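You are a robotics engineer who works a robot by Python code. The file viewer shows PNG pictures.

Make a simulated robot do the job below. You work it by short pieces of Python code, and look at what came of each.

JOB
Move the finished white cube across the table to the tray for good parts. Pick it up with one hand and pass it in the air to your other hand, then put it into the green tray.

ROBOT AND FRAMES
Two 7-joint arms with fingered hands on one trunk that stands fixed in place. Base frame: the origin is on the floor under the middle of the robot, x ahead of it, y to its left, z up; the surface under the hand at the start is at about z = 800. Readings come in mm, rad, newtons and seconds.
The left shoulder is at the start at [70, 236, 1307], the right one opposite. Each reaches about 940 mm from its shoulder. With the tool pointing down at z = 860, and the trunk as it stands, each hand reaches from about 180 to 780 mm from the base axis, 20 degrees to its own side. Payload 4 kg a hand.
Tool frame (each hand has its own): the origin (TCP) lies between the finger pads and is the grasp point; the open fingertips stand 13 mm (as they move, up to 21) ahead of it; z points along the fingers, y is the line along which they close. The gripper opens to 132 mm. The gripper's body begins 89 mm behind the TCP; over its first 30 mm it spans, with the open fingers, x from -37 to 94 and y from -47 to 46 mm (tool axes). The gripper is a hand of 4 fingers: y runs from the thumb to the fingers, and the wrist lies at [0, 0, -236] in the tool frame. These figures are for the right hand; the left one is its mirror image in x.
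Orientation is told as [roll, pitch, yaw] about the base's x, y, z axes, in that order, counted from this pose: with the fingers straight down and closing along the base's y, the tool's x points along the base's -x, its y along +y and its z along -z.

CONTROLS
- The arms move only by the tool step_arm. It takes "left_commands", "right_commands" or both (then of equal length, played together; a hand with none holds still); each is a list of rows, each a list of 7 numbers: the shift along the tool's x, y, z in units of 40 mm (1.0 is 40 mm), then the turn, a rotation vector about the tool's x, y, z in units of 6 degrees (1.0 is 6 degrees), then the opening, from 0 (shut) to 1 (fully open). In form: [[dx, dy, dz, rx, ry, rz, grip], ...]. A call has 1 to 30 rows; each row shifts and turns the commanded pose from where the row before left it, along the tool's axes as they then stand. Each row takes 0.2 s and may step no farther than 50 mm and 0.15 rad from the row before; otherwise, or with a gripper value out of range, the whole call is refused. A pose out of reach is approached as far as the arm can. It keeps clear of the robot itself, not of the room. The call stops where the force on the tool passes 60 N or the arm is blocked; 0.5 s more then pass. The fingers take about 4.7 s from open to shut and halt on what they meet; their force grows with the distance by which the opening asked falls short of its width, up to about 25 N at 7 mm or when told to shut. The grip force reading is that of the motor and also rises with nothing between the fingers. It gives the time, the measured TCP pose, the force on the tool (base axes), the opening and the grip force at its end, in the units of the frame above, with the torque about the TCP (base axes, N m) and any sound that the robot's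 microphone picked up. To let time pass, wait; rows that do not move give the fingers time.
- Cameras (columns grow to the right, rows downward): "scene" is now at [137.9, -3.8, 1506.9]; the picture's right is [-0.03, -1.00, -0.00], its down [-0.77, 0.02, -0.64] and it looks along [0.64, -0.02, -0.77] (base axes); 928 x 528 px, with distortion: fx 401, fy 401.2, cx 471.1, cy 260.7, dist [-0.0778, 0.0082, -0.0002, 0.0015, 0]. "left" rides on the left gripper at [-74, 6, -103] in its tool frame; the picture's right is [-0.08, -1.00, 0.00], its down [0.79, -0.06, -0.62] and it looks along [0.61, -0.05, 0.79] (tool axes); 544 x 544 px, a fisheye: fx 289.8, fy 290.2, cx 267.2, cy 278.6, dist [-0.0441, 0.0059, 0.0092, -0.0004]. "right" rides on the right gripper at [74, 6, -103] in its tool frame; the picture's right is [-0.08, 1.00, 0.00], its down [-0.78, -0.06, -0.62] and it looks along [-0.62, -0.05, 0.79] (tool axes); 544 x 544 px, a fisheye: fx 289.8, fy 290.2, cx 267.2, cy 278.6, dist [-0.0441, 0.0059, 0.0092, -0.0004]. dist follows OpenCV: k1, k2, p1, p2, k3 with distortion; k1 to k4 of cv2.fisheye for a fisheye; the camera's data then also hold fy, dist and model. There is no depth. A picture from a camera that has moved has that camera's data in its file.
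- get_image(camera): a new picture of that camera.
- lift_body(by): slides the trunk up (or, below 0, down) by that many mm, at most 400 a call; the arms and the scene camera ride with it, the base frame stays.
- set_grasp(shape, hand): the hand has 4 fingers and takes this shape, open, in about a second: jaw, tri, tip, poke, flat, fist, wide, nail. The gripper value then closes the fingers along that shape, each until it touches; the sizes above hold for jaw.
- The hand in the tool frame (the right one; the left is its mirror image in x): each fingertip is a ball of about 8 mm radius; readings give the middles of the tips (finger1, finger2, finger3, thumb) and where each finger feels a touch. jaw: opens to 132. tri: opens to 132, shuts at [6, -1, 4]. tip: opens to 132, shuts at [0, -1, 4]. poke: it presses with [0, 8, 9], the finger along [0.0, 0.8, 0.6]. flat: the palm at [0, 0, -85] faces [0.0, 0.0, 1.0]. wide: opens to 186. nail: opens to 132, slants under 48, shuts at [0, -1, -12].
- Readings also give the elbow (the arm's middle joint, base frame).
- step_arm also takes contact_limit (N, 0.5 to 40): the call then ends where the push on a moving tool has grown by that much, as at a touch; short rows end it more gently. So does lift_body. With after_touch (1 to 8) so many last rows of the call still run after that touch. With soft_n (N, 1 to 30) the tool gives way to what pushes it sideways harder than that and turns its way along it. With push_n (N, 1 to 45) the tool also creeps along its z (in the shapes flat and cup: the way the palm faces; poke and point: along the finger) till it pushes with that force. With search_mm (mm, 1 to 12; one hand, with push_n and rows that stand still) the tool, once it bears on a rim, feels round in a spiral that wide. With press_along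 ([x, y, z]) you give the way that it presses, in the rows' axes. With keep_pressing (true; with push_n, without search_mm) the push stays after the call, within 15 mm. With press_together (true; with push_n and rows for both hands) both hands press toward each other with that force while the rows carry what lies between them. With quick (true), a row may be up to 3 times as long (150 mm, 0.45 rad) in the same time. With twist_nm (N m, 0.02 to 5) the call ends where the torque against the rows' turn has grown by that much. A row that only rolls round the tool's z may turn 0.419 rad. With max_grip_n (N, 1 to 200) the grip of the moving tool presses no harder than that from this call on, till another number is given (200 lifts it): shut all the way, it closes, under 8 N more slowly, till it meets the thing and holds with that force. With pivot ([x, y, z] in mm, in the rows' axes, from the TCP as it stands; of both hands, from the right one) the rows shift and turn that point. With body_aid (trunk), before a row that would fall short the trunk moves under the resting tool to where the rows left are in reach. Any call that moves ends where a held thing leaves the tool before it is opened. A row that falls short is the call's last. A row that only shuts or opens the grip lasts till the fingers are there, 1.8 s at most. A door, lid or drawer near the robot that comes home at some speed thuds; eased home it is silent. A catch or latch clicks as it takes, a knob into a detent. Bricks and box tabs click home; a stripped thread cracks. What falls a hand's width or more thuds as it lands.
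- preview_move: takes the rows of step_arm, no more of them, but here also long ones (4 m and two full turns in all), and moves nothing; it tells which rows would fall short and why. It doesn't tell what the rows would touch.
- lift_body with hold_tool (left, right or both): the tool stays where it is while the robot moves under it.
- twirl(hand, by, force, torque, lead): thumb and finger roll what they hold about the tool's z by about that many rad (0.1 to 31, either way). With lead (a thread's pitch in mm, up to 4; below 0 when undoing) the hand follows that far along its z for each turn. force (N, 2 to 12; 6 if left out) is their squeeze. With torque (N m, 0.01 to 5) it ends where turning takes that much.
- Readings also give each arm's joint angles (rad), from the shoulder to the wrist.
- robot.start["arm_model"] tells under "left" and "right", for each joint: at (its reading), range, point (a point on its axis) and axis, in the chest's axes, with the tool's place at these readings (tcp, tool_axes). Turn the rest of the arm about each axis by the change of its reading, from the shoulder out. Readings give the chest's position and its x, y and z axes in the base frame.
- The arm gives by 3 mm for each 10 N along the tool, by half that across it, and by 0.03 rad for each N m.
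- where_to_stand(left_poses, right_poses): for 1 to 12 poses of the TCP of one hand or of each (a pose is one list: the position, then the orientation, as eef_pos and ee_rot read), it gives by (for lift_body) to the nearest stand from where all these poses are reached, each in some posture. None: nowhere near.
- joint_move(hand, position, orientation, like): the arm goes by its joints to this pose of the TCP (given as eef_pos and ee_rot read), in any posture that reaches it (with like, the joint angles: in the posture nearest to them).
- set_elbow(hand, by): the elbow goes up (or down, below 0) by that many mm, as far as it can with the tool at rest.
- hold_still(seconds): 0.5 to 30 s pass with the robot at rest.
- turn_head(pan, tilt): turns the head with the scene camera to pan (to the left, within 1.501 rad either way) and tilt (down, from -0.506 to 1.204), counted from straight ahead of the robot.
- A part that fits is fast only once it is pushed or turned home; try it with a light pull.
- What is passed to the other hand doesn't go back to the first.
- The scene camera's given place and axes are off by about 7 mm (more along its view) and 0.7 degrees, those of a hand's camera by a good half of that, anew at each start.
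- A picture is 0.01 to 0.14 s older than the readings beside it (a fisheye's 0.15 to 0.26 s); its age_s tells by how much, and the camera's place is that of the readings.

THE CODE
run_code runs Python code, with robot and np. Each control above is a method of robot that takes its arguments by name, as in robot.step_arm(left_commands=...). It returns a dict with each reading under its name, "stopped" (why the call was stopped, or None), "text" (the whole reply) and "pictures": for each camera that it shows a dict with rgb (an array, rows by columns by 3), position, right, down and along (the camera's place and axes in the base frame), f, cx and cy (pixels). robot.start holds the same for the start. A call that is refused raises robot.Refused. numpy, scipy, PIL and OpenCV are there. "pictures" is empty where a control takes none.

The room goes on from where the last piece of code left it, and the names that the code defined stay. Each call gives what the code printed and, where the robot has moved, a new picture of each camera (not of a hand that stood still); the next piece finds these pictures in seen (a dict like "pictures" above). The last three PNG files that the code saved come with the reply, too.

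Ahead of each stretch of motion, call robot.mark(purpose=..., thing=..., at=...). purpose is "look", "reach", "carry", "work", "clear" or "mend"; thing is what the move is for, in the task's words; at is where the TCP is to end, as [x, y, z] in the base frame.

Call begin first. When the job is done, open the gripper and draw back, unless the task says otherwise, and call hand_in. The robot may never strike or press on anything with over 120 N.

Request:
begin()

```text
The code runs in /workdir/runs/start0.
clock: 0.0
left_eef_pos: [480.2, 70.5, 1090.6]
left_ee_rot: [0.003, 0.0, 0.0]
left_contact_force: [0.7, 0.4, -0.2]
left_torque: [0.0, -0.02, -0.08]
left_grip_width: 132.1
left_finger_force: 0.0
left_shape: jaw
left_fingertips: [[-22.9, 73.8, 5.3], [0.1, 73.8, 4.6], [23.5, 74.2, 4.1], [-0.5, -75.8, 3.5]]
left_joint angles: [2.087, 0.368, -1.911, 1.895, -1.279, 0.407, -1.637]
left_elbow: [367.0, 333.3, 1465.2]
right_eef_pos: [531.9, -342.4, 1078.8]
right_ee_rot: [0.001, 0.0, 0.001]
right_contact_force: [0.4, 0.2, -1.2]
right_torque: [0.01, 0.0, 0.03]
right_grip_width: 132.1
right_finger_force: 0.1
right_shape: jaw
right_fingertips: [[23.4, 74.1, 5.5], [-0.2, 74.5, 5.6], [-23.2, 74.6, 4.9], [-0.2, -75.0, 3.2]]
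right_joint angles: [-0.735, 2.424, 0.56, 1.798, -1.063, 0.492, 0.897]
right_elbow: [273.5, -449.7, 1493.0]
trunk travel left (down, up): [-786.0, 154.0]
chest position: [5.2, -1.2, 1307.0]
chest axes: [[1.0, -0.0002, -0.0037], [0.0002, 1.0, 0.0009], [0.0037, -0.0009, 1.0]]
head pan, tilt: [-0.03, 0.869]
at 0 s; pictures: scene, right, left
```

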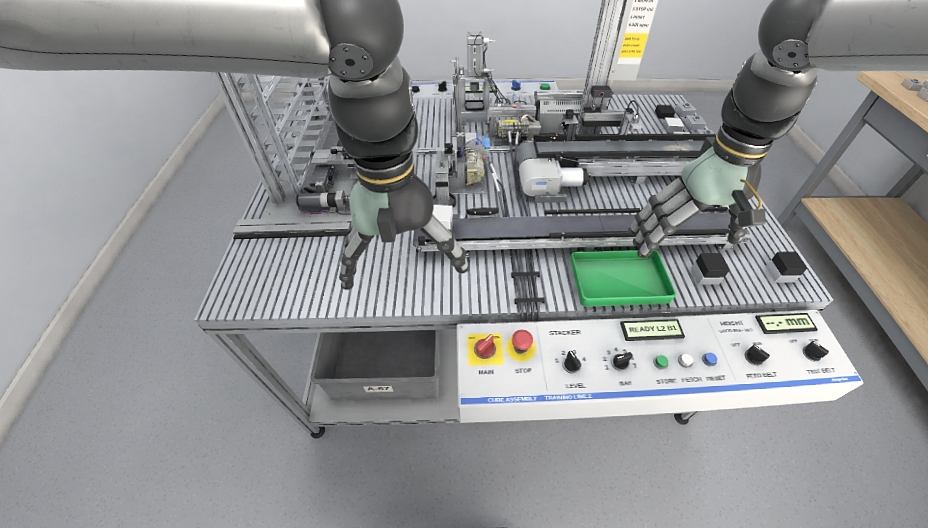

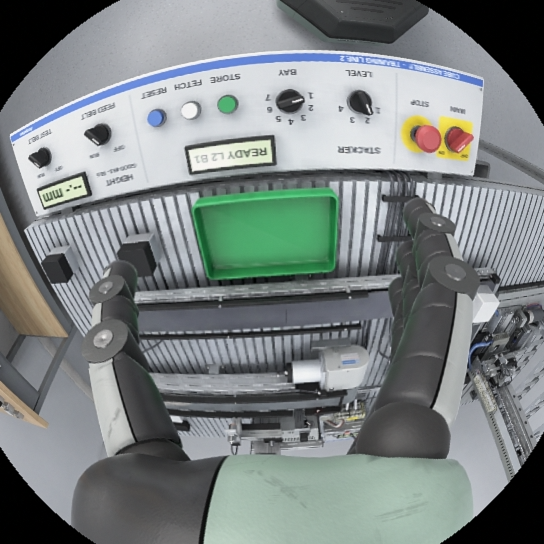

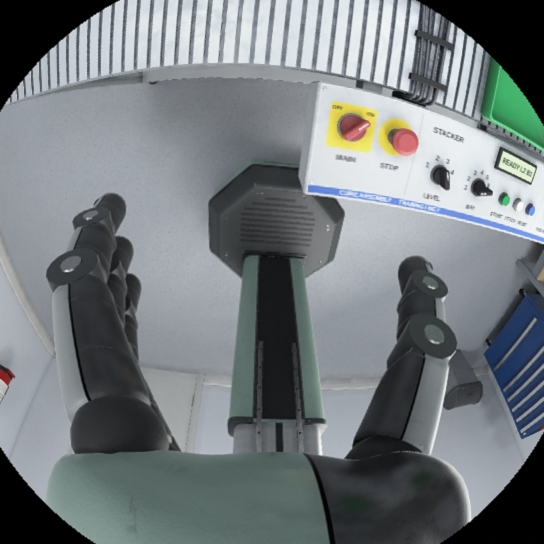

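```python
from PIL import Image
import cv2
S=robot.start
print(S.keys())
for k,p in S['pictures'].items():
    print(k,{a:(b if a!='rgb' else b.shape) for a,b in p.items()})
print(S['arm_model'])
def crop(p,box,s,name):
    im=Image.fromarray(p['rgb']).crop(box); im=im.resize((im.width*s,im.height*s),Image.LANCZOS); im.save(name)
crop(S['pictures']['scene'],(330,130,570,300),5,'a.png')
crop(S['pictures']['scene'],(530,180,850,340),4,'b.png')
crop(S['pictures']['right'],(400,220,544,380),6,'c.png')
```

```text
dict_keys(['stopped', 'text', 'clock', 'left_eef_pos', 'left_ee_rot', 'left_contact_force', 'left_torque', 'left_grip_width', 'left_finger_force', 'left_shape', 'left_fingertips', 'left_joint angles', 'left_elbow', 'right_eef_pos', 'right_ee_rot', 'right_contact_force', 'right_torque', 'right_grip_width', 'right_finger_force', 'right_shape', 'right_fingertips', 'right_joint angles', 'right_elbow', 'trunk travel left (down, up)', 'chest position', 'chest axes', 'head pan, tilt', 'pictures', 'arm_model'])
scene {'position': array([ 137.9,   -3.8, 1506.9]), 'right': array([-3.010e-02, -9.995e-01, -8.000e-04]), 'down': array([-0.7662,  0.0236, -0.6422]), 'along': array([ 0.6419, -0.0188, -0.7666]), 'f': 401.0, 'cx': 471.1, 'cy': 260.7, 'fy': 401.2, 'dist': array([-0.0778,  0.0082, -0.0002,  0.0015,  0.    ]), 'model': 'radial', 'age_s': 0.098, 'rgb': (528, 928, 3)}
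right {'position': array([ 458.2, -335.3, 1181.5]), 'right': array([ 0.0784,  0.997 , -0.001 ]), 'down': array([ 0.7852, -0.0611,  0.6163]), 'along': array([ 0.6144, -0.0491, -0.7875]), 'f': 289.8, 'cx': 267.2, 'cy': 278.6, 'fy': 290.2, 'dist': array([-0.0441,  0.0059,  0.0092, -0.0004]), 'model': 'fisheye', 'age_s': 0.231, 'rgb': (544, 544, 3)}
left {'position': array([ 554.4,   75.9, 1194.3]), 'right': array([ 7.73e-02, -9.97e-01, -3.00e-04]), 'down': array([-0.7843, -0.061 ,  0.6175]), 'along': array([-0.6156, -0.0476, -0.7866]), 'f': 289.8, 'cx': 267.2, 'cy': 278.6, 'fy': 290.2, 'dist': array([-0.0441,  0.0059,  0.0092, -0.0004]), 'model': 'fisheye', 'age_s': 0.177, 'rgb': (544, 544, 3)}
{'left': {'at': [2.08829, 0.36792, -1.91166, 1.8956, -1.27933, 0.40701, -1.63625], 'range': [[-1.15192, 2.96706], [-0.40143, 2.56563], [-2.56563, 2.56563], [0.03491, 2.51327], [-1.46608, 1.46608], [-2.00713, 2.00713], [-3.00197, 3.00197]], 'point': [[65.2, 163.4, 0.4], [65.2, 236.6, 0.3], [149.5, 274.2, 48.7], [360.8, 334.1, 157.8], [439.3, 70.3, 96.9], [470.8, 72.3, 25.0], [471.1, 72.2, -29.9]], 'axis': [[0.0, -1.0, 0.0009], [-0.4978, 0.0008, 0.8673], [-0.8092, -0.3601, -0.4642], [0.365, 0.3111, -0.8775], [-0.9138, -0.0605, -0.4015], [-0.0656, 0.9978, -0.001], [-0.0062, 0.0006, 1.0]], 'slides': [False, False, False, False, False, False, False], 'tcp': [472.2, 72.1, -211.3], 'tool_axes': [[-1.0, -0.0002, -0.0062], [-0.0002, 1.0, -0.0006], [0.0062, -0.0006, -1.0]]}, 'right': {'at': [-0.73513, 2.42391, 0.56095, 1.79839, -1.06291, 0.49271, 0.89658], 'range': [[-1.15192, 2.96706], [-0.40143, 2.56563], [-2.56563, 2.56563], [0.03491, 2.51327], [-1.46608, 1.46608], [-2.00713, 2.00713], [-3.00197, 3.00197]], 'point': [[65.2, -161.1, 0.7], [65.2, -234.4, 0.7], [117.7, -302.9, 59.2], [267.1, -450.1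, 186.1], [492.6, -316.5, 82.2], [522.0, -339.7, 13.2], [522.4, -339.7, -41.8]], 'axis': [[0.0, -1.0, 0.0009], [-0.7442, 0.0006, 0.668], [0.5032, -0.6571, 0.5612], [-0.0239, 0.6386, 0.7692], [0.6852, -0.5498, 0.4778], [0.6245, 0.7811, 0.0032], [0.0062, -0.0008, -1.0]], 'slides': [False, False, False, False, False, False, False], 'tcp': [523.5, -339.9, -223.1], 'tool_axes': [[-1.0, 0.0003, -0.0062], [0.0003, 1.0, -0.0008], [0.0062, -0.0008, -1.0]]}}
at 0 s; pictures: a.png, b.png, c.png
```

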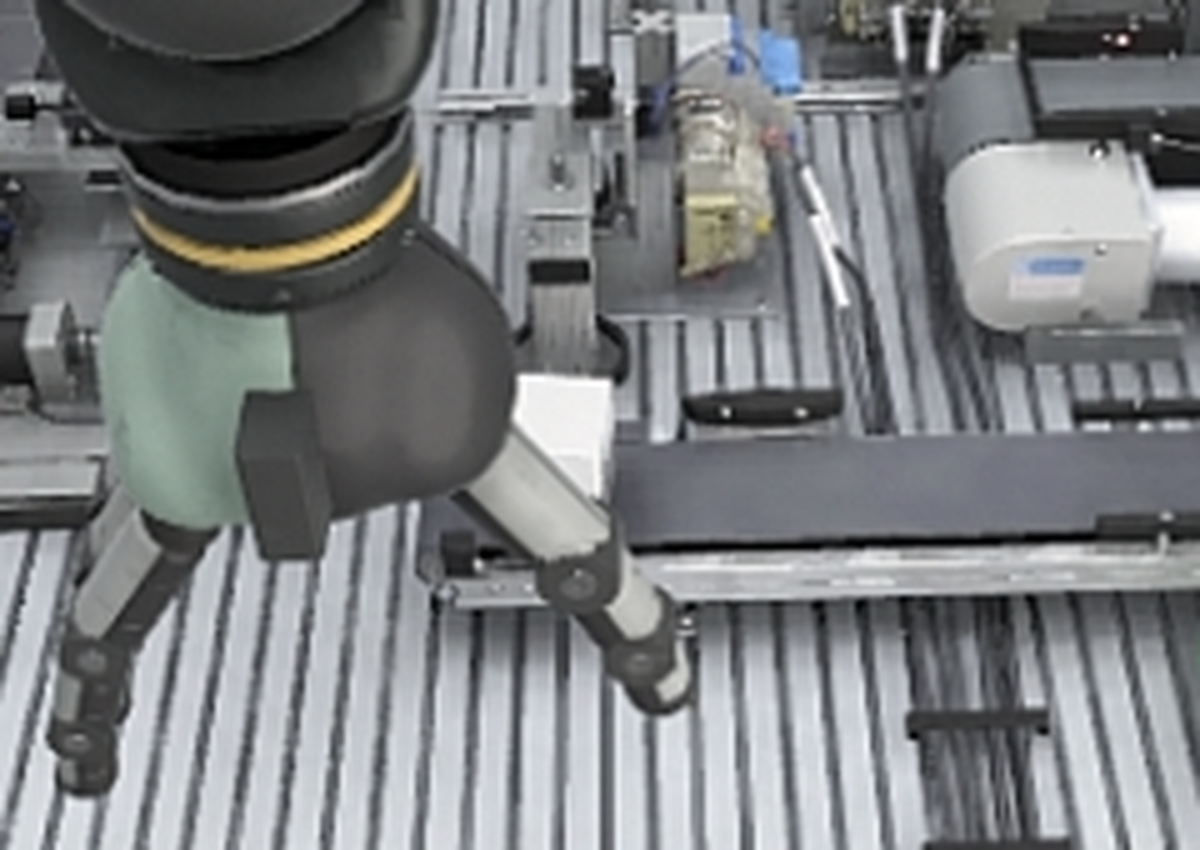

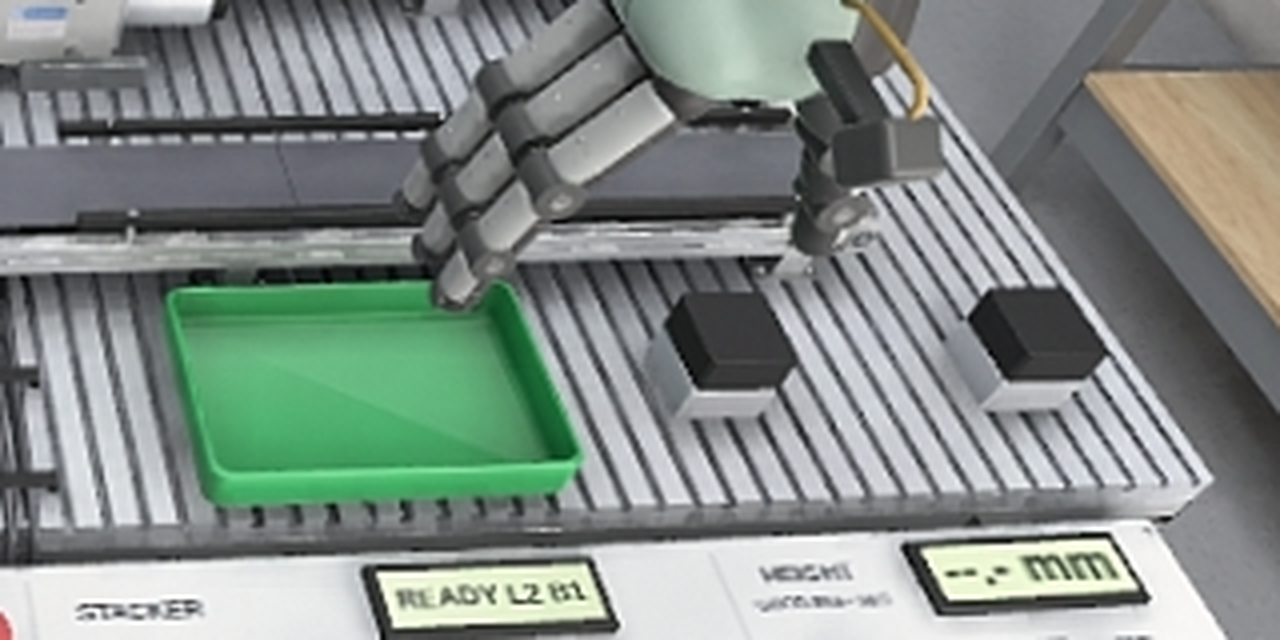

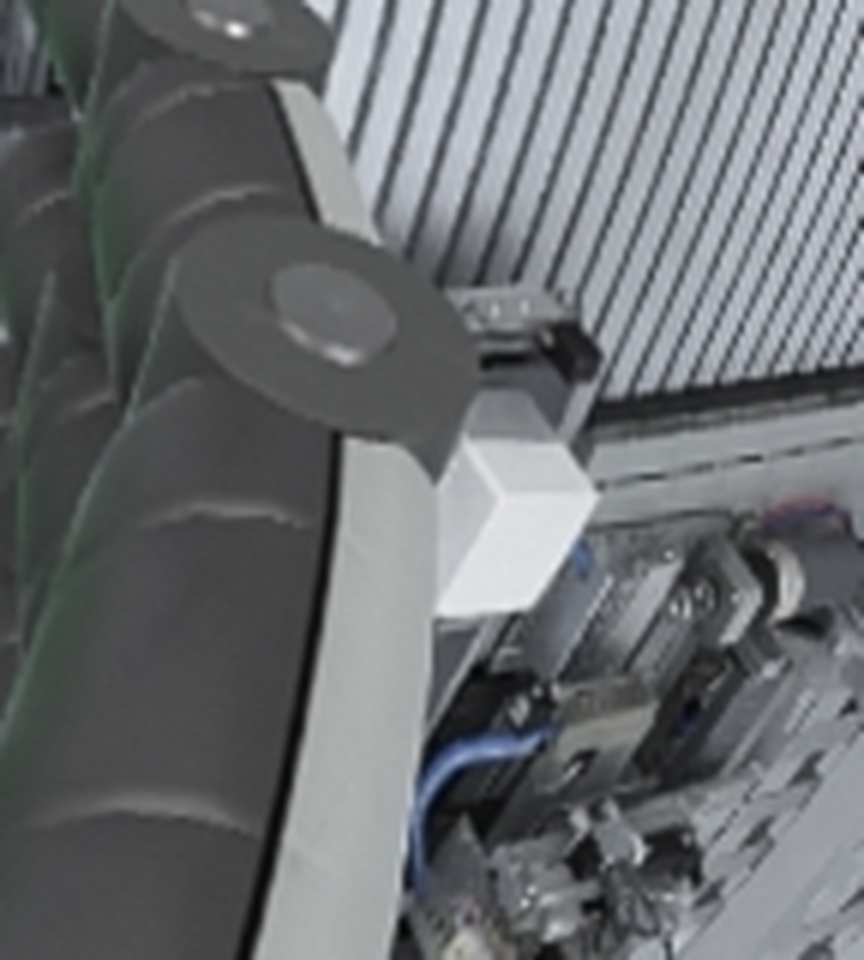

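```python
from scipy.spatial.transform import Rotation as Rot, Slerp
np.set_printoptions(precision=2,suppress=True,linewidth=150)
def K(p): return np.array([[p['f'],0,p['cx']],[0,p['fy'],p['cy']],[0,0,1.]])
def Rc(p): return np.stack([p['right'],p['down'],p['along']],1)
def ray(p,u,v):
    pt=np.array([[[u,v]]],float)
    if p['model']=='fisheye': n=cv2.fisheye.undistortPoints(pt,K(p),np.array(p['dist'],float))[0,0]
    else: n=cv2.undistortPoints(pt,K(p),np.array(p['dist'],float))[0,0]
    d=Rc(p)@np.array([n[0],n[1],1]); return np.array(p['position'],float),d/np.linalg.norm(d)
def onz(p,u,v,z):
    o,d=ray(p,u,v); return o+d*(z-o[2])/d[2]
def tri(*obs):
    A=np.zeros((3,3));b=np.zeros(3);rs=[]
    for p,u,v in obs:
        o,d=ray(p,u,v);M=np.eye(3)-np.outer(d,d);A+=M;b+=M@o;rs.append((o,M))
    X=np.linalg.solve(A,b);return X,[round(float(np.linalg.norm(M@(X-o))),1) for o,M in rs]
def proj(p,X):
    X=np.atleast_2d(np.array(X,float));c=(X-p['position'])@Rc(p)
    if p['model']=='fisheye':
        r=np.hypot(c[:,0],c[:,1]);th=np.arctan2(r,c[:,2]);k=p['dist']
        td=th*(1+k[0]*th**2+k[1]*th**4+k[2]*th**6+k[3]*th**8)
        return np.stack([p['cx']+p['f']*td*c[:,0]/r,p['cy']+p['fy']*td*c[:,1]/r],1)
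    return cv2.projectPoints(c,np.zeros(3),np.zeros(3),K(p),np.array(p['dist'],float))[0][:,0]
sc=S['pictures']['scene'];rc=S['pictures']['right'];lc=S['pictures']['left']
A=lambda x,y:(sc,330+x/5-.5,130+y/5-.5)
B=lambda x,y:(sc,530+x/4-.5,180+y/4-.5)
C=lambda x,y:(rc,400+x/6-.5,220+y/6-.5)
print('near right top',tri(A(601,457),C(502,492)))
print('far right top',tri(A(611,377),C(436,616)))
for z in (880,890,900,910):
    print(z,[onz(*C(*q),z)[:2] for q in [(502,492),(598,494),(527,608),(436,616)]],[onz(*A(*q),z)[:2] for q in [(601,457),(611,377)]])
crop(rc,(180,170,360,300),6,'a.png')
crop(sc,(410,185,490,255),14,'b.png')
crop(rc,(30,210,180,300),6,'c.png')
```

```text
near right top (array([766.6 ,  24.45, 891.62]), [0.9, 0.9])
far right top (array([816.61,  20.15, 893.24]), [0.8, 0.8])
880 [array([777.57,  38.04]), array([785.19,  89.4 ]), array([836.51,  82.96]), array([831.8,  35.8])] [array([779.8 ,  24.99]), array([832.41,  20.63])]
890 [array([766.98,  25.65]), array([774.35,  75.31]), array([823.96,  69.08]), array([819.41,  23.49])] [array([769.56,  24.53]), array([821.33,  20.24])]
900 [array([756.38,  13.27]), array([763.5 ,  61.23]), array([811.42,  55.21]), array([807.02,  11.18])] [array([759.32,  24.07]), array([810.26,  19.85])]
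910 [array([745.79,   0.89]), array([752.66,  47.14]), array([798.87,  41.34]), array([794.62,  -1.13])] [array([749.09,  23.61]), array([799.18,  19.46])]
at 0 s; pictures: a.png, b.png, c.png
```

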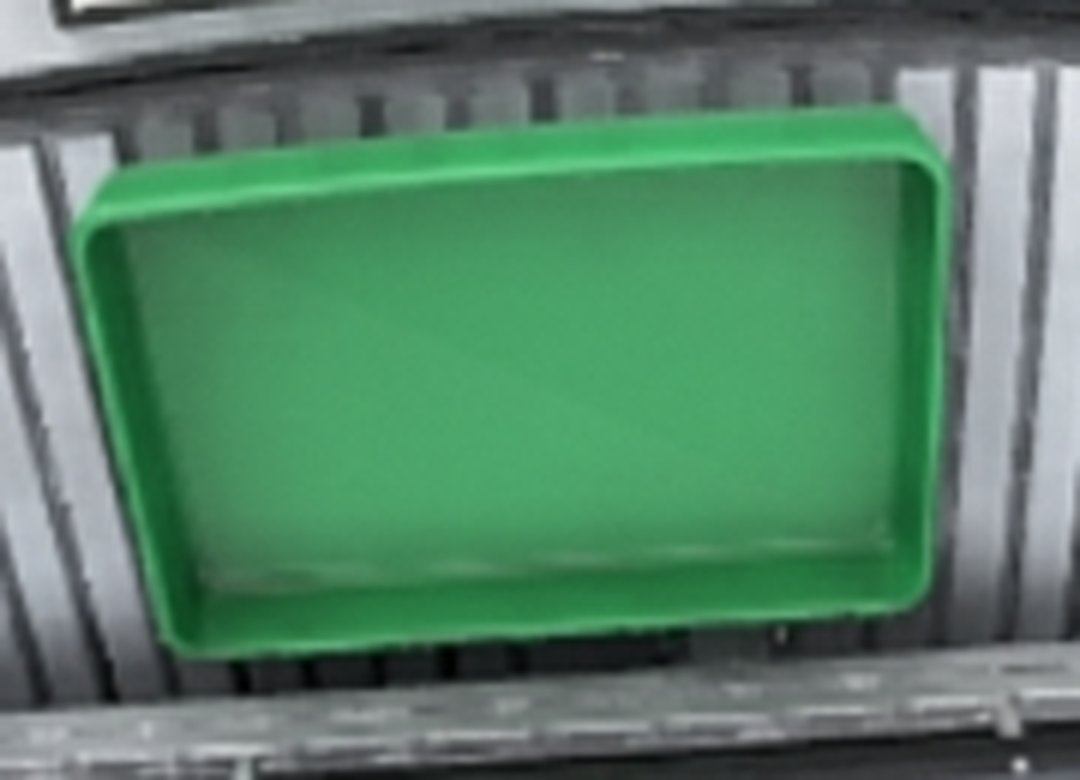

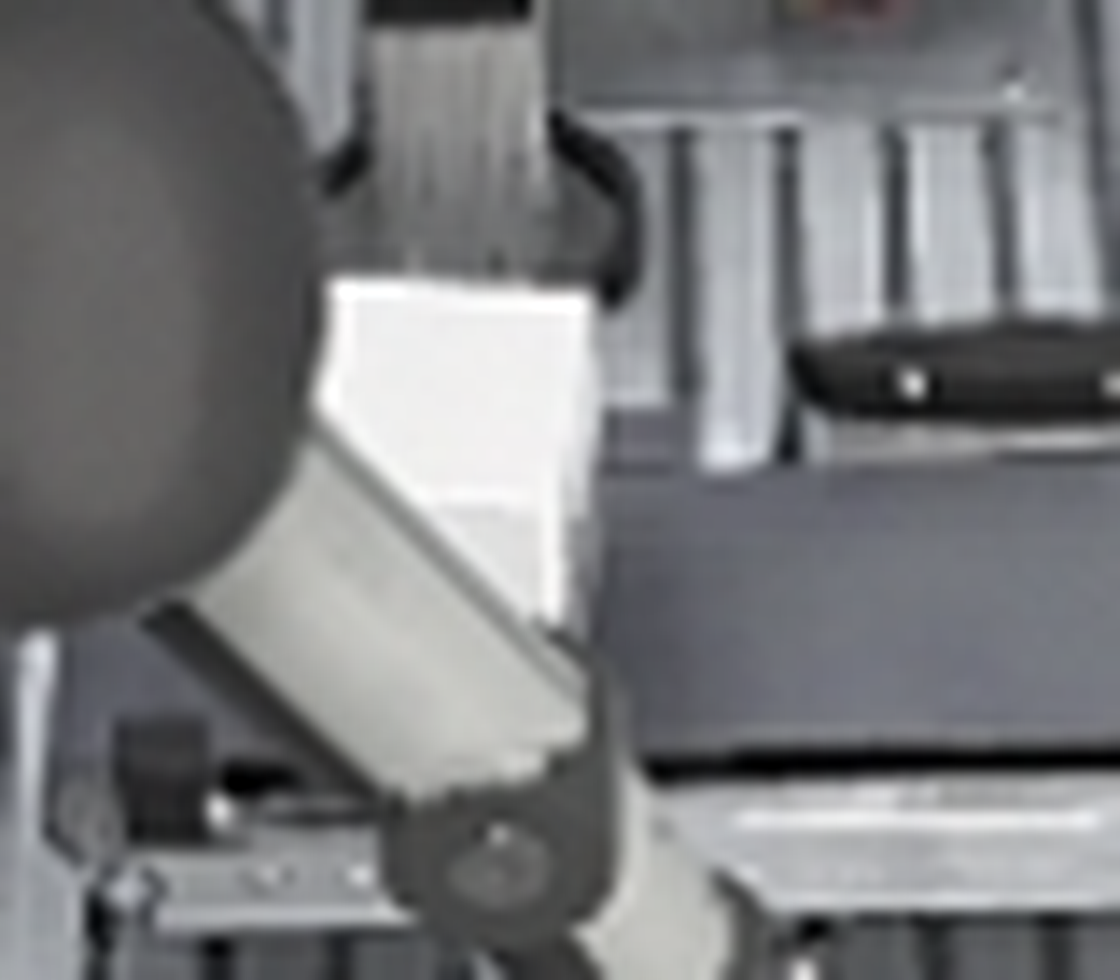

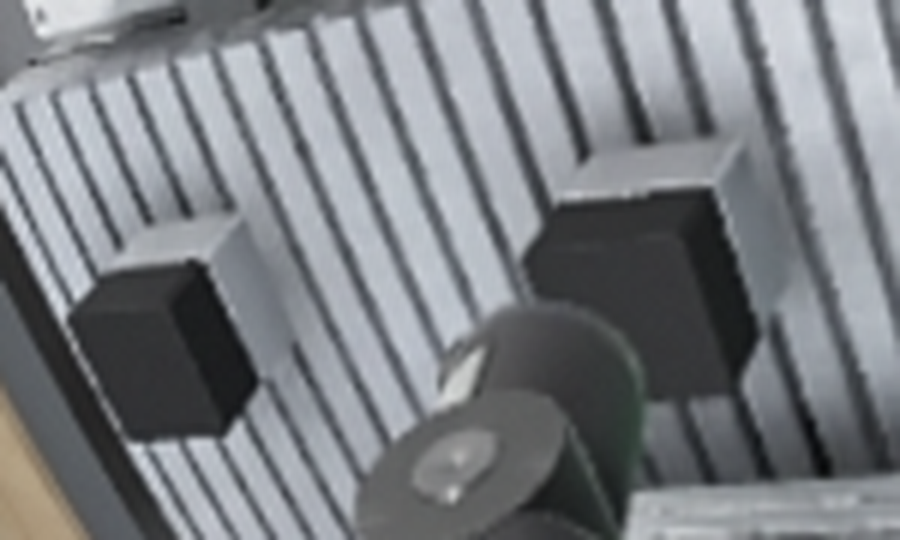

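```python
D=lambda x,y:(rc,180+x/6-.5,170+y/6-.5)
E=lambda x,y:(rc,30+x/6-.5,210+y/6-.5)
F=lambda x,y:(sc,410+x/14-.5,185+y/14-.5)
print('tray rim near-left',tri(B(205,474),D(943,160)))
print('tray rim near-right',tri(B(582,463),D(78,218)))
print('tray rim far-left',tri(B(167,290),D(925,607)))
print('tray rim far-right',tri(B(511,283),D(172,657)))
print('tray floor far-left',tri(B(185,321),D(890,547)))
print('tray bottom near-left',tri(B(213,503),D(900,105)))
print('tray bottom near-right',tri(B(562,491),D(118,165)))
print('black1 top nl',tri(B(712,358),E(678,234)),'nr',tri(B(797,355),E(522,258)))
print('black1 mid nl',tri(B(697,390),E(713,186)),'nr',tri(B(778,388),E(556,202)))
print('black1 bot nl',tri(B(679,418),E(745,138)),'nr',tri(B(760,416),E(588,155)))
print('black2 top nl',tri(B(1043,351),E(172,306)),'nr',tri(B(1108,349),E(68,317)))
print('black2 bot nl',tri(B(985,410),E(240,208)),'nr',tri(B(1060,408),E(135,228)))
print('white near right top',tri(F(553,502),C(502,492)))
print('white far right top',tri(F(592,292),C(436,616)))
print('white far left top',tri(F(331,282),C(527,608)))
print('white near right mid',tri(F(556,622),C(467,437)))
for z in (820,830,840,850,860,870,880,890):
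    print(z,(proj(rc,[[766,24,z],[773,73,z]])+.5-[400,220])*6)
for z in (830,840): print([onz(*F(*q),z) for q in [(900,462),(900,750),(900,775),(120,720),(205,720),(60,640),(50,830)]])
crop(rc,(455,255,525,340),12,'a.png')
crop(sc,(200,20,640,260),3,'b.png')
```

```text
tray rim near-left (array([ 611.8 , -250.02,  808.52]), [0.7, 0.7])
tray rim near-right (array([ 606.42, -451.81,  816.74]), [0.0, 0.0])
tray rim far-left (array([ 734.63, -251.12,  817.04]), [0.1, 0.1])
tray rim far-right (array([ 732.11, -452.66,  820.51]), [1.0, 1.0])
tray floor far-left (array([ 719.58, -260.13,  808.36]), [1.0, 1.0])
tray bottom near-left (array([ 604.52, -256.85,  790.94]), [1.0, 1.0])
tray bottom near-right (array([ 600.33, -444.74,  800.12]), [0.4, 0.4])
black1 top nl (array([ 652.81, -533.92,  843.46]), [1.7, 1.7]) nr (array([ 651.35, -580.24,  847.08]), [0.8, 0.8])
black1 mid nl (array([ 655.15, -537.84,  813.7 ]), [0.4, 0.4]) nr (array([ 654.3 , -586.85,  813.77]), [0.5, 0.5])
black1 bot nl (array([ 654.06, -537.12,  789.62]), [1.0, 1.0]) nr (array([ 654.61, -588.91,  787.22]), [0.1, 0.1])
black2 top nl (array([ 669.51, -753.48,  818.25]), [3.2, 3.2]) nr (array([ 650.1 , -768.15,  846.06]), [0.3, 0.3])
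black2 bot nl (array([ 652.59, -728.73,  788.62]), [0.0, 0.0]) nr (array([ 648.35, -772.25,  795.61]), [1.6, 1.6])
white near right top (array([768.36,  26.01, 890.77]), [1.5, 1.5])
white far right top (array([816.02,  19.94, 893.06]), [0.3, 0.3])
white far left top (array([817.66,  62.  , 895.2 ]), [0.1, 0.1])
white near right mid (array([767.42,  26.57, 865.83]), [1.0, 1.0])
820 [[396.89 345.06]
 [492.79 352.93]]
830 [[411.04 364.38]
 [506.97 371.49]]
840 [[425.37 384.16]
 [521.3  390.46]]
850 [[439.87 404.4 ]
 [535.77 409.85]]
860 [[454.55 425.13]
 [550.39 429.66]]
870 [[469.38 446.34]
 [565.15 449.89]]
880 [[484.37 468.05]
 [580.05 470.57]]
890 [[499.52 490.25]
 [595.07 491.68]]
[array([840.88, -31.  , 830.  ]), array([772.67, -28.66, 830.  ]), array([767.05, -28.46, 830.  ]), array([783.62, 100.72, 830.  ]), array([783.16,  86.55, 830.  ]), array([802.54, 111.9 , 830.  ]), array([759.21, 110.82, 830.  ])]
[array([830.5, -30.6, 840. ]), array([763.3 , -28.29, 840.  ]), array([757.75, -28.1 , 840.  ]), array([774.08,  99.17, 840.  ]), array([773.63,  85.21, 840.  ]), array([792.72, 110.19, 840.  ]), array([750.03, 109.12, 840.  ])]
at 0 s; pictures: a.png, b.png
```

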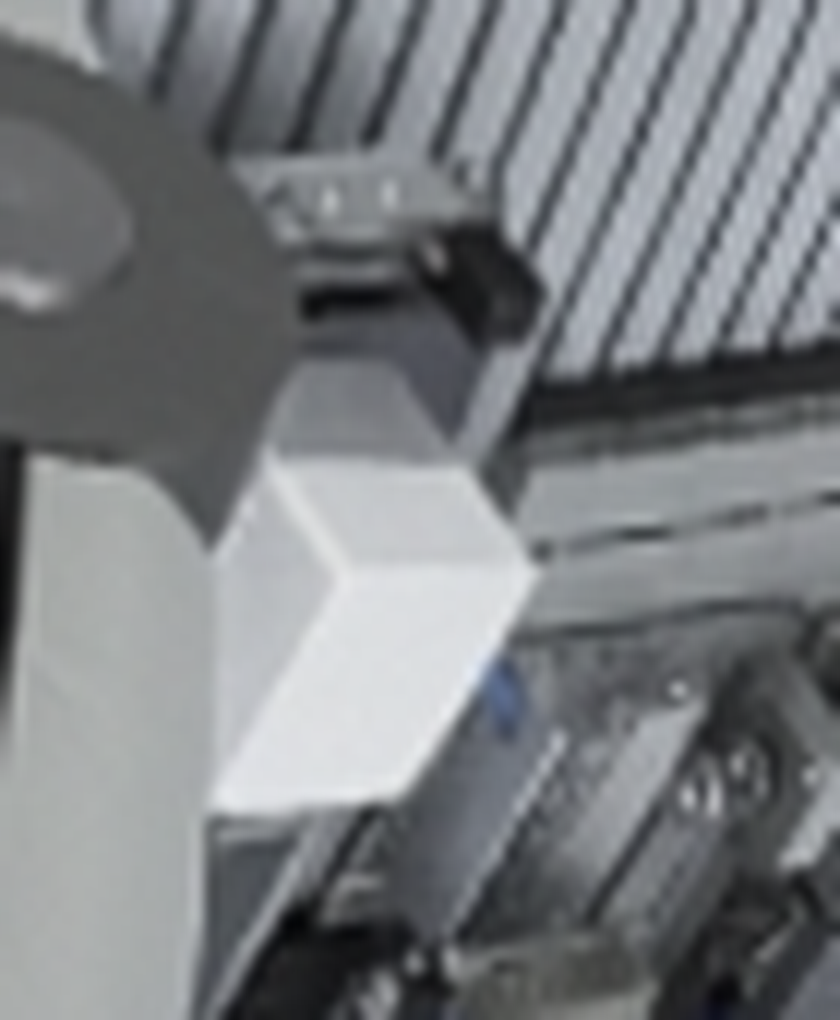

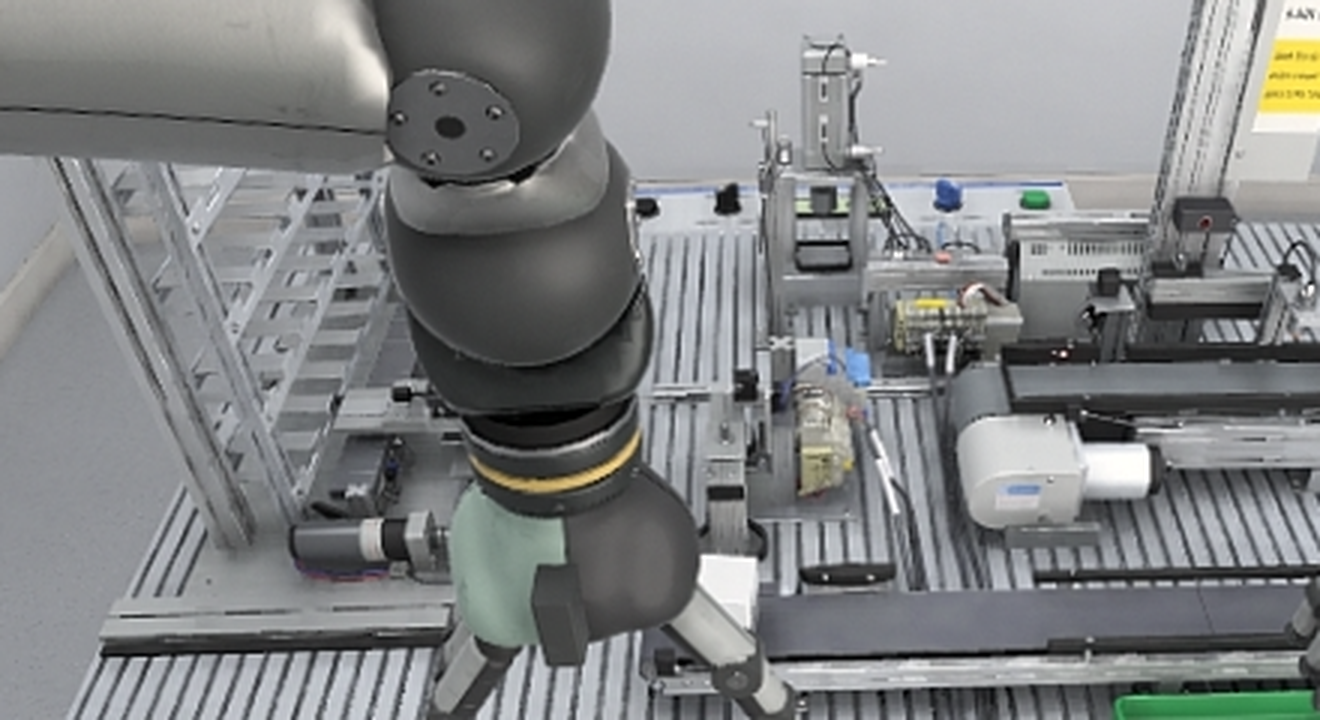

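```python
G=lambda x,y:(rc,455+x/12-.5,255+y/12-.5)
print('block',tri(F(120,720),G(520,340)),tri(F(118,780),G(545,290)),tri(F(205,720),G(482,347)),tri(F(130,840),G(495,228)))
R0=np.diag([-1.,1,-1])
def Rof(rpy): return Rot.from_euler('xyz',rpy).as_matrix()@R0
def rpy(R): return Rot.from_matrix(R@R0).as_euler('xyz')
def Rdeg(r,p,y): return Rof(np.radians([r,p,y]))
def pose(st,h): return np.array(st[h+'_eef_pos'],float),Rof(st[h+'_ee_rot'])
def torows(p0,Ra,poses,grips):
    rows=[];p,R=p0,Ra
    for (q,Q),g in zip(poses,grips):
        rows.append([*map(float,R.T@(q-p)/40),*map(float,np.degrees(Rot.from_matrix(R.T@Q).as_rotvec())/6),float(g)]);p,R=q,Q
    return rows
def ease(n): 
    t=np.arange(1,n+1)/n; return 0.5-0.5*np.cos(np.pi*t)
def bez(P,s):
    P=[np.array(a,float) for a in P]
    while len(P)>1: P=[a*(1-s)+b*s for a,b in zip(P[:-1],P[1:])]
    return P[0]
def path(p0,Ra,p1,Rb,n,g0,g1,via=(),rs=(0,1)):
    s=ease(n);sl=Slerp([0,1],Rot.from_matrix([Ra,Rb]))
    poses=[(bez([p0,*via,p1],a),sl(np.clip((a-rs[0])/(rs[1]-rs[0]),0,1)).as_matrix()) for a in s]
    return torows(p0,Ra,poses,g0+(g1-g0)*np.arange(1,n+1)/n)
AM=S['arm_model']
def fk(h,q,st=S):
    m=AM[h];R=np.eye(3);t=np.zeros(3);pts=[]
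    for a,p,ax,qq in zip(m['at'],m['point'],m['axis'],q):
        p=np.array(p);ax=np.array(ax)/np.linalg.norm(ax);pts.append(R@p+t)
        Rj=Rot.from_rotvec(ax*(qq-a)).as_matrix();t=R@(p-Rj@p)+t;R=R@Rj
    Cx=np.array(st['chest axes']).T;c=np.array(st['chest position'])
    return Cx@(R@m['tcp']+t)+c,Cx@R@np.array(m['tool_axes']).T,[Cx@a+c for a in pts]
pl,Rl=pose(S,'left');pr,Rr=pose(S,'right')
Rg=Rdeg(0,-75,-6);pg=np.array([788,46,877.])
pre=pg-Rg[:,2]*80+[0,0,20]
rows=path(pl,Rl,pre,Rg,16,1,.62)+path(pre,Rg,pg,Rg,4,.62,.62)
print(robot.preview_move(left_commands=rows)['text'])
for H,yaw in [((680,-60,1000),-6),((680,-100,1000),-15),((660,-60,1000),0),((680,-140,980),-20)]:
    H=np.array(H,float);RL=Rdeg(0,-75,yaw);RR=Rdeg(0,0,yaw-90)
    L=path(pl,Rl,pg,Rg,10,1,.4)+path(pg,Rg,H,RL,12,.4,.4,via=[pg+[0,0,100]])+[[0]*6+[.4]]*6
    R_=[[0]*6+[1]]*4+path(pr,Rr,H+[5,0,90],RR,18,1,.6)+path(H+[5,0,90],RR,H+[5,0,0],RR,6,.6,.6)
    print(H,yaw,robot.preview_move(left_commands=L,right_commands=R_)['text'])
```

```text
block (array([764.81,  97.74, 848.65]), [0.7, 0.7]) (array([752.88,  97.44, 848.78]), [0.3, 0.3]) (array([761.85,  83.59, 851.9 ]), [0.3, 0.3]) (array([753.1 ,  97.04, 833.09]), [0.5, 0.5])
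every row is in reach
left fingertips at the last pose, as now bent (base frame): [[805.0, 119.0, 899.0], [799.0, 119.0, 877.0], [793.0, 120.0, 855.0], [783.0, -30.0, 878.0]]
[ 680.  -60. 1000.] -6 right hand would fall short: row 12, 13, 14, 15, 16, 17, 18, 19, 20, 21, 22, 23, 24, 25, 26, 27, 28 (row 12: joint 1, 2, 5 at its end (1 is at the shoulder); short by 10.0 mm and 0.052 rad; another posture of the arm reaches the last pose; with body_aid the robot looks for a place from which the rows are in reach)
left fingertips at the last pose, as now bent (base frame): [[697.0, 13.0, 1023.0], [691.0, 14.0, 1000.0], [685.0, 14.0, 978.0], [674.0, -135.0, 1001.0]]
right fingertips at the last pose, as now bent (base frame): [[760.0, -44.0, 996.0], [757.0, -67.0, 996.0], [755.0, -89.0, 996.0], [609.0, -51.0, 997.0]]
[ 680. -100. 1000.] -15 right hand would fall short: row 13, 14, 15, 16, 17, 18, 19, 20, 21, 22, 23, 24, 25, 26, 27, 28 (row 13: joint 1, 2, 5 at its end (1 is at the shoulder); short by 24.0 mm and 0.157 rad; another posture of the arm reaches the last pose; with body_aid the robot looks for a place from which the rows are in reach)
left fingertips at the last pose, as now bent (base frame): [[708.0, -31.0, 1023.0], [702.0, -29.0, 1000.0], [697.0, -28.0, 978.0], [663.0, -174.0, 1001.0]]
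right fingertips at the last pose, as now bent (base frame): [[761.0, -96.0, 996.0], [755.0, -118.0, 996.0], [749.0, -140.0, 996.0], [611.0, -79.0, 997.0]]
[ 660.  -60. 1000.] 0 right hand would fall short: row 13, 14, 15, 16, 17, 18, 19, 20, 21, 22, 23, 24, 25, 26, 27, 28 (row 13: joint 1, 2, 5 at its end (1 is at the shoulder); short by 29.0 mm and 0.14 rad; another posture of the arm reaches the last pose; with body_aid the robot looks for a place from which the rows are in reach)
left fingertips at the last pose, as now bent (base frame): [[670.0, 15.0, 1023.0], [664.0, 14.0, 1000.0], [658.0, 14.0, 978.0], [663.0, -136.0, 1001.0]]
right fingertips at the last pose, as now bent (base frame): [[737.0, -36.0, 996.0], [737.0, -59.0, 996.0], [737.0, -82.0, 996.0], [588.0, -59.0, 997.0]]
[ 680. -140.  980.] -20 right hand would fall short: row 13, 14, 15, 16, 17, 18, 19, 20, 21, 22, 23, 24, 25, 26, 27, 28 (row 13: joint 1, 2 at its end (1 is at the shoulder); short by 12.0 mm and 0.087 rad; another posture of the arm reaches the last pose; with body_aid the robot looks for a place from which the rows are in reach)
left fingertips at the last pose, as now bent (base frame): [[714.0, -74.0, 1003.0], [709.0, -72.0, 981.0], [703.0, -70.0, 959.0], [656.0, -212.0, 981.0]]
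right fingertips at the last pose, as now bent (base frame): [[761.0, -142.0, 976.0], [753.0, -164.0, 976.0], [745.0, -185.0, 976.0], [613.0, -113.0, 977.0]]
at 0 s; pictures: scene
```

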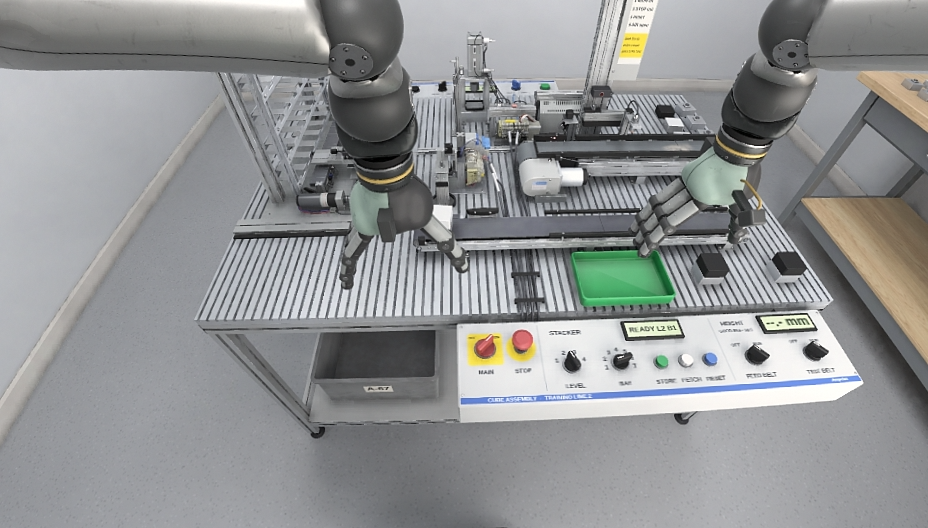

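```python
def jac(h,q,st=S):
    m=AM[h];R=np.eye(3);t=np.zeros(3);pts=[];axs=[]
    for a,p,ax,qq in zip(m['at'],m['point'],m['axis'],q):
        p=np.array(p);ax=np.array(ax)/np.linalg.norm(ax);pts.append(R@p+t);axs.append(R@ax)
        Rj=cv2.Rodrigues(ax*(qq-a))[0];t=R@(p-Rj@p)+t;R=R@Rj
    Cx=np.array(st['chest axes']).T;c=np.array(st['chest position'])
    e=R@m['tcp']+t;axs=np.array(axs);pts=np.array(pts)
    J=np.vstack([Cx@np.cross(axs,e-pts).T/300,Cx@axs.T])
    return Cx@e+c,Cx@R@np.array(m['tool_axes']).T,J
def track(h,q,poses,it=4):
    rg=np.array(AM[h]['range']);q=np.array(q,float);worst=0;mm=9
    for p,R in poses:
        for i in range(it):
            e,Re,J=jac(h,q);err=np.r_[(p-e)/300,Rot.from_matrix(R@Re.T).as_rotvec()]
            Ji=J.T@np.linalg.inv(J@J.T+1e-3*np.eye(6))
            g=np.exp(-(q-rg[:,0])/.2)-np.exp(-(rg[:,1]-q)/.2)
            q=np.clip(q+Ji@err+((np.eye(7)-Ji@J)@g*.25 if i<it-2 else 0),rg[:,0],rg[:,1])
        e,Re,J=jac(h,q);worst=max(worst,np.linalg.norm(p-e));mm=min(mm,np.minimum(q-rg[:,0],rg[:,1]-q).min())
    return q,worst,np.minimum(q-rg[:,0],rg[:,1]-q).min()
def line(p0,Ra,p1,Rb,n):
    sl=Slerp([0,1],Rot.from_matrix([Ra,Rb]));return [(p0+(p1-p0)*s,sl(s).as_matrix()) for s in np.arange(1,n+1)/n]
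qL,w,m=track('left',S['left_joint angles'],line(pl,Rl,pg,Rg,14));print('left at pick',qL,w,m,fk('left',qL)[2][3])
import time,itertools
t0=time.time();res=[]
for x,y,z,yaw,roll,pit in itertools.product((560,630,700),(-80,-150,-220),(1000,),(10,-10,-30),(0,25,50),(0,25)):
    H=np.array([x,y,z],float);W=Rot.from_euler('xyz',[roll,pit,yaw],degrees=True).as_matrix()
    RL=W@Rdeg(0,-75,0);RR=W@Rdeg(0,0,-90)
    b=track('right',S['right_joint angles'],line(pr,Rr,H-RR[:,2]*70,RR,10)+line(H-RR[:,2]*70,RR,H,RR,2))
    if b[1]>3: continue
    a=track('left',qL,line(pg,Rg,H,RL,8))
    if a[1]>3: continue
    res.append((min(a[2],b[2]),(x,y,z,yaw,roll,pit),a[0],b[0]))
res.sort(key=lambda r:-r[0])
print(time.time()-t0,len(res))
for r in res[:40]: print(round(r[0],2),*r[1:])
print('upright only')
for r in [r for r in res if r[1][4]==0][:12]: print(round(r[0],2),*r[1:])
```

```text
left at pick [ 1.35  0.1  -2.48  1.08  0.22 -0.92 -2.45] 8.390568063188622e-06 0.09052257223155324 [ 403.9   249.54 1205.85]
4.524870872497559 7
0.08 (560, -220, 1000, -10, 25, 0) [ 1.23 -0.26 -1.88  1.41 -0.54 -1.65 -2.77] [-1.07  2.32  0.74  1.77 -0.65  0.44  2.75]
0.08 (560, -220, 1000, -30, 50, 0) [ 1.5  -0.29 -2.17  1.56 -0.63 -1.45 -2.83] [-1.07  2.03  0.54  1.94 -0.12  0.26  2.93]
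0.02 (560, -150, 1000, -10, 25, 0) [ 1.27 -0.07 -1.91  1.66 -0.49 -1.7  -2.79] [-1.13  2.43  0.83  1.8  -0.64  0.36  2.89]
0.01 (560, -150, 1000, 10, 25, 0) [ 1.05 -0.23 -1.69  1.35 -0.57 -1.95 -2.8 ] [-1.14  2.52  0.81  1.65 -0.67  0.58  2.54]
0.0 (560, -220, 1000, -10, 50, 0) [ 1.16 -0.38 -1.83  1.22 -0.91 -1.74 -2.88] [-1.15  2.14  0.6   1.71 -0.15  0.65  2.72]
0.0 (560, -150, 1000, -30, 50, 0) [ 1.58 -0.15 -2.25  1.77 -0.54 -1.52 -2.82] [-1.15  2.16  0.61  2.   -0.07  0.1   3.  ]
0.0 (560, -220, 1000, -30, 25, 0) [ 1.55 -0.19 -2.21  1.65 -0.23 -1.35 -2.75] [-1.12  2.22  0.86  1.89 -0.73  0.2   3.  ]
upright only
at 0 s; pictures: none, as the robot has not moved
```

```python
T=np.array([670,-351,835.])
for dz in (0,100,150,200,250,300):
    up=np.array([0,0,dz])
    qL,w,m=track('left',S['left_joint angles'],line(pl,Rl,pg+up,Rg,14));print('== trunk',-dz,'left at pick',qL,round(w,1),round(m,2),fk('left',qL)[2][3]-up)
    for yaw,pit in ((0,0),(-45,0),(-90,0)):
        b=track('right',S['right_joint angles'],line(pr,Rr,T+up,Rdeg(0,pit,yaw),12));print('  tray',yaw,b[0],round(b[1],1),round(b[2],2))
    res=[]
    for x,y,z,yaw,roll,pit in itertools.product((560,620,680),(-100,-170,-240),(980,1050),(0,-15,-30),(0,20,40),(0,)):
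        H=np.array([x,y,z],float)+up;W=Rot.from_euler('xyz',[roll,pit,yaw],degrees=True).as_matrix()
        RL=W@Rdeg(0,-75,0);RR=W@Rdeg(0,0,-90)
        b=track('right',S['right_joint angles'],line(pr,Rr,H-RR[:,2]*70,RR,10)+line(H-RR[:,2]*70,RR,H,RR,2))
        if b[1]>3: continue
        a=track('left',qL,line(pg+up,Rg,H,RL,8))
        if a[1]>3: continue
        res.append((min(a[2],b[2]),(x,y,z,yaw,roll,pit),a[0],b[0]))
    res.sort(key=lambda r:-r[0]);print('  n',len(res))
    for r in res[:6]: print('  ',round(r[0],2),*r[1:])
```

```text
== trunk 0 left at pick [ 1.35  0.1  -2.48  1.08  0.22 -0.92 -2.45] 0.0 0.09 [ 403.9   249.54 1205.85]
  tray 0 [-1.15  2.57  0.44  1.09 -0.56  0.56  0.91] 190.5 0.0
  tray -45 [-1.15  2.57  0.46  1.09 -0.59  0.55  1.67] 192.7 0.0
  tray -90 [-1.15  2.57  0.49  1.09 -0.62  0.54  2.44] 195.6 0.0
  n 29
   0.18 (560, -240, 1050, -15, 20, 0) [ 1.3  -0.22 -1.79  1.52 -0.55 -1.58 -2.77] [-0.97  2.3   0.81  1.79 -0.86  0.45  2.82]
   0.11 (560, -170, 1050, 0, 20, 0) [ 1.14 -0.15 -1.65  1.56 -0.58 -1.86 -2.82] [-1.04  2.46  0.88  1.73 -0.84  0.52  2.69]
   0.1 (560, -170, 1050, -15, 40, 0) [ 1.24 -0.1  -1.73  1.66 -0.83 -1.74 -2.9 ] [-1.06  2.19  0.79  1.88 -0.47  0.43  2.89]
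   0.09 (560, -240, 1050, -15, 40, 0) [ 1.26 -0.31 -1.75  1.4  -0.86 -1.67 -2.86] [-1.    2.08  0.73  1.81 -0.54  0.55  2.74]
   0.08 (620, -240, 1050, -15, 20, 0) [ 1.39 -0.24 -1.85  1.37 -0.53 -1.4  -2.73] [-1.07  2.43  0.84  1.53 -0.85  0.55  2.74]
   0.07 (560, -240, 980, -15, 20, 0) [ 1.29 -0.29 -2.01  1.4  -0.39 -1.52 -2.73] [-1.08  2.33  0.72  1.77 -0.7   0.36  2.81]
== trunk -100 left at pick [ 1.61  0.18 -2.43  1.39  0.02 -0.98 -2.34] 0.0 0.13 [ 416.7   276.08 1195.65]
  tray 0 [-1.15  2.57  0.54  1.1  -0.81  0.62  0.78] 97.7 0.0
  tray -45 [-1.15  2.57  0.56  1.09 -0.83  0.61  1.54] 100.2 0.0
  tray -90 [-1.15  2.57  0.59  1.08 -0.86  0.6   2.31] 103.1 0.0
  n 55
   0.18 (560, -240, 980, -15, 20, 0) [ 1.29 -0.22 -1.67  1.55 -0.74 -1.61 -2.71] [-0.92  2.29  0.83  1.79 -0.91  0.49  2.82]
   0.18 (560, -240, 1050, -15, 20, 0) [ 1.24 -0.22 -1.42  1.6  -0.93 -1.68 -2.79] [-0.8   2.31  0.87  1.76 -1.02  0.61  2.81]
   0.13 (620, -240, 980, -15, 20, 0) [ 1.42 -0.23 -1.76  1.4  -0.69 -1.41 -2.65] [-1.02  2.43  0.87  1.53 -0.91  0.58  2.73]
   0.12 (620, -240, 1050, -15, 20, 0) [ 1.42 -0.21 -1.54  1.45 -0.9  -1.45 -2.67] [-0.92  2.45  0.89  1.48 -1.03  0.69  2.71]
   0.11 (620, -170, 1050, -15, 40, 0) [ 1.32 -0.1  -1.44  1.59 -1.17 -1.63 -2.84] [-1.04  2.28  1.03  1.64 -0.71  0.63  2.88]
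   0.1 (560, -240, 980, -15, 40, 0) [ 1.24 -0.31 -1.63  1.42 -0.99 -1.71 -2.84] [-0.95  2.07  0.77  1.82 -0.62  0.57  2.75]
== trunk -150 left at pick [ 1.71  0.22 -2.39  1.49 -0.1  -0.97 -2.28] 0.0 0.18 [ 414.22  288.63 1183.21]
  tray 0 [-1.15  2.57  0.6   1.09 -0.94  0.65  0.7 ] 66.0 0.0
  tray -45 [-1.15  2.57  0.62  1.08 -0.97  0.64  1.47] 66.9 0.0
  tray -90 [-1.15  2.57  0.64  1.07 -0.99  0.62  2.24] 68.4 0.0
  n 56
   0.18 (560, -240, 980, -15, 20, 0) [ 1.25 -0.22 -1.48  1.57 -0.95 -1.66 -2.7 ] [-0.84  2.3   0.86  1.77 -0.99  0.57  2.82]
   0.13 (560, -240, 1050, -15, 20, 0) [ 1.19 -0.27 -1.22  1.6  -1.11 -1.75 -2.81] [-0.71  2.35  0.86  1.71 -1.08  0.71  2.8 ]
   0.13 (620, -240, 980, -15, 20, 0) [ 1.43 -0.23 -1.61  1.42 -0.9  -1.43 -2.59] [-0.95  2.44  0.89  1.5  -1.    0.65  2.72]
   0.09 (560, -240, 980, -15, 40, 0) [ 1.21 -0.31 -1.45  1.46 -1.14 -1.78 -2.88] [-0.88  2.05  0.84  1.81 -0.73  0.63  2.77]
   0.09 (620, -170, 1050, -15, 40, 0) [ 1.26 -0.13 -1.22  1.6  -1.32 -1.7  -2.91] [-1.    2.28  1.1   1.6  -0.82  0.69  2.88]
   0.09 (620, -170, 980, -15, 40, 0) [ 1.34 -0.11 -1.52  1.57 -1.17 -1.61 -2.77] [-1.06  2.28  0.99  1.65 -0.66  0.61  2.88]
== trunk -200 left at pick [ 1.81  0.25 -2.33  1.56 -0.22 -0.95 -2.23] 0.0 0.24 [ 408.06  300.41 1166.25]
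  tray 0 [-1.15  2.57  0.64  1.07 -1.07  0.68  0.63] 60.9 0.0
  tray -45 [-1.15  2.57  0.67  1.06 -1.09  0.66  1.39] 58.1 0.0
  tray -90 [-1.15  2.57  0.69  1.05 -1.12  0.65  2.16] 55.6 0.0
  n 39
   0.14 (560, -240, 980, -15, 20, 0) [ 1.2  -0.27 -1.28  1.58 -1.15 -1.73 -2.72] [-0.75  2.33  0.87  1.73 -1.06  0.67  2.81]
   0.12 (620, -170, 980, -15, 40, 0) [ 1.28 -0.13 -1.3   1.58 -1.33 -1.67 -2.83] [-1.02  2.28  1.08  1.62 -0.78  0.66  2.88]
   0.09 (680, -240, 1050, -30, 40, 0) [ 2.   -0.19 -1.92  1.44 -0.79 -0.85 -2.65] [-0.97  2.31  1.14  1.37 -0.96  0.68  2.91]
   0.09 (620, -240, 980, -15, 20, 0) [ 1.47 -0.25 -1.46  1.41 -1.16 -1.43 -2.47] [-0.87  2.47  0.89  1.45 -1.07  0.74  2.69]
   0.08 (680, -170, 1050, -15, 40, 0) [ 1.82 -0.17 -1.65  1.41 -1.32 -1.11 -2.45] [-1.01  2.49  1.13  1.24 -0.94  0.86  2.75]
   0.08 (620, -240, 1050, -30, 20, 0) [ 1.89 -0.09 -1.69  1.64 -0.93 -0.96 -2.39] [-0.77  2.48  0.96  1.44 -1.2   0.72  2.93]
== trunk -250 left at pick [ 1.89  0.29 -2.27  1.61 -0.35 -0.91 -2.17] 0.0 0.3 [ 399.46  309.99 1146.02]
  tray 0 [-1.08  2.57  0.64  1.05 -1.16  0.73  0.57] 66.4 0.0
  tray -45 [-1.09  2.57  0.67  1.04 -1.19  0.72  1.33] 65.1 0.0
  tray -90 [-1.1   2.57  0.69  1.02 -1.21  0.7   2.1 ] 63.9 0.0
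  n 26
   0.12 (680, -240, 1050, -30, 40, 0) [ 2.11 -0.19 -1.89  1.43 -0.84 -0.75 -2.62] [-0.89  2.37  1.14  1.28 -1.04  0.76  2.88]
   0.1 (680, -170, 980, -15, 40, 0) [ 1.85 -0.2  -1.76  1.41 -1.29 -1.06 -2.37] [-1.04  2.47  1.13  1.27 -0.9   0.83  2.76]
   0.08 (680, -240, 980, -30, 40, 0) [ 1.99 -0.21 -1.96  1.44 -0.76 -0.86 -2.63] [-0.99  2.29  1.13  1.4  -0.92  0.65  2.92]
   0.06 (620, -240, 980, -30, 20, 0) [ 1.91 -0.11 -1.77  1.64 -0.89 -0.96 -2.34] [-0.81  2.45  0.98  1.47 -1.18  0.68  2.94]
   0.04 (620, -100, 1050, -15, 40, 0) [ 2.31 -0.14 -1.93  1.83 -1.41 -0.71 -1.88] [-0.97  2.45  1.33  1.49 -1.02  0.72  2.96]
   0.03 (620, -170, 1050, -15, 40, 0) [ 2.23 -0.29 -1.85  1.58 -1.44 -0.71 -1.98] [-0.87  2.36  1.17  1.46 -1.01  0.84  2.85]
== trunk -300 left at pick [ 1.98  0.31 -2.21  1.64 -0.47 -0.86 -2.12] 0.0 0.35 [ 389.05  316.34 1124.03]
  tray 0 [-1.01  2.57  0.61  1.01 -1.24  0.81  0.51] 80.5 0.0
  tray -45 [-1.02  2.57  0.63  1.   -1.26  0.8   1.27] 79.7 0.0
  tray -90 [-1.03  2.57  0.66  0.98 -1.29  0.79  2.04] 78.9 0.0
  n 26
   0.11 (680, -240, 1050, -30, 40, 0) [ 2.21 -0.19 -1.87  1.39 -0.86 -0.63 -2.6 ] [-0.81  2.45  1.09  1.15 -1.1   0.87  2.85]
   0.11 (680, -240, 980, -30, 40, 0) [ 2.09 -0.21 -1.93  1.44 -0.81 -0.76 -2.59] [-0.92  2.34  1.14  1.32 -1.01  0.73  2.89]
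   0.1 (620, -170, 1050, -15, 40, 0) [ 2.36 -0.27 -1.85  1.57 -1.36 -0.58 -2.04] [-0.79  2.43  1.15  1.35 -1.07  0.94  2.81]
   0.06 (620, -100, 1050, -15, 40, 0) [ 2.41 -0.1  -1.9   1.81 -1.34 -0.6  -1.98] [-0.88  2.51  1.32  1.38 -1.09  0.82  2.93]
   0.05 (560, -170, 1050, -15, 40, 0) [ 2.58 -0.34 -1.87  1.73 -1.37 -0.41 -1.8 ] [-0.71  2.28  1.19  1.62 -1.06  0.87  2.95]
   0.05 (620, -170, 980, -15, 40, 0) [ 2.23 -0.32 -1.9   1.59 -1.42 -0.71 -1.93] [-0.9   2.34  1.17  1.5  -0.97  0.8   2.86]
at 0 s; pictures: none, as the robot has not moved
```

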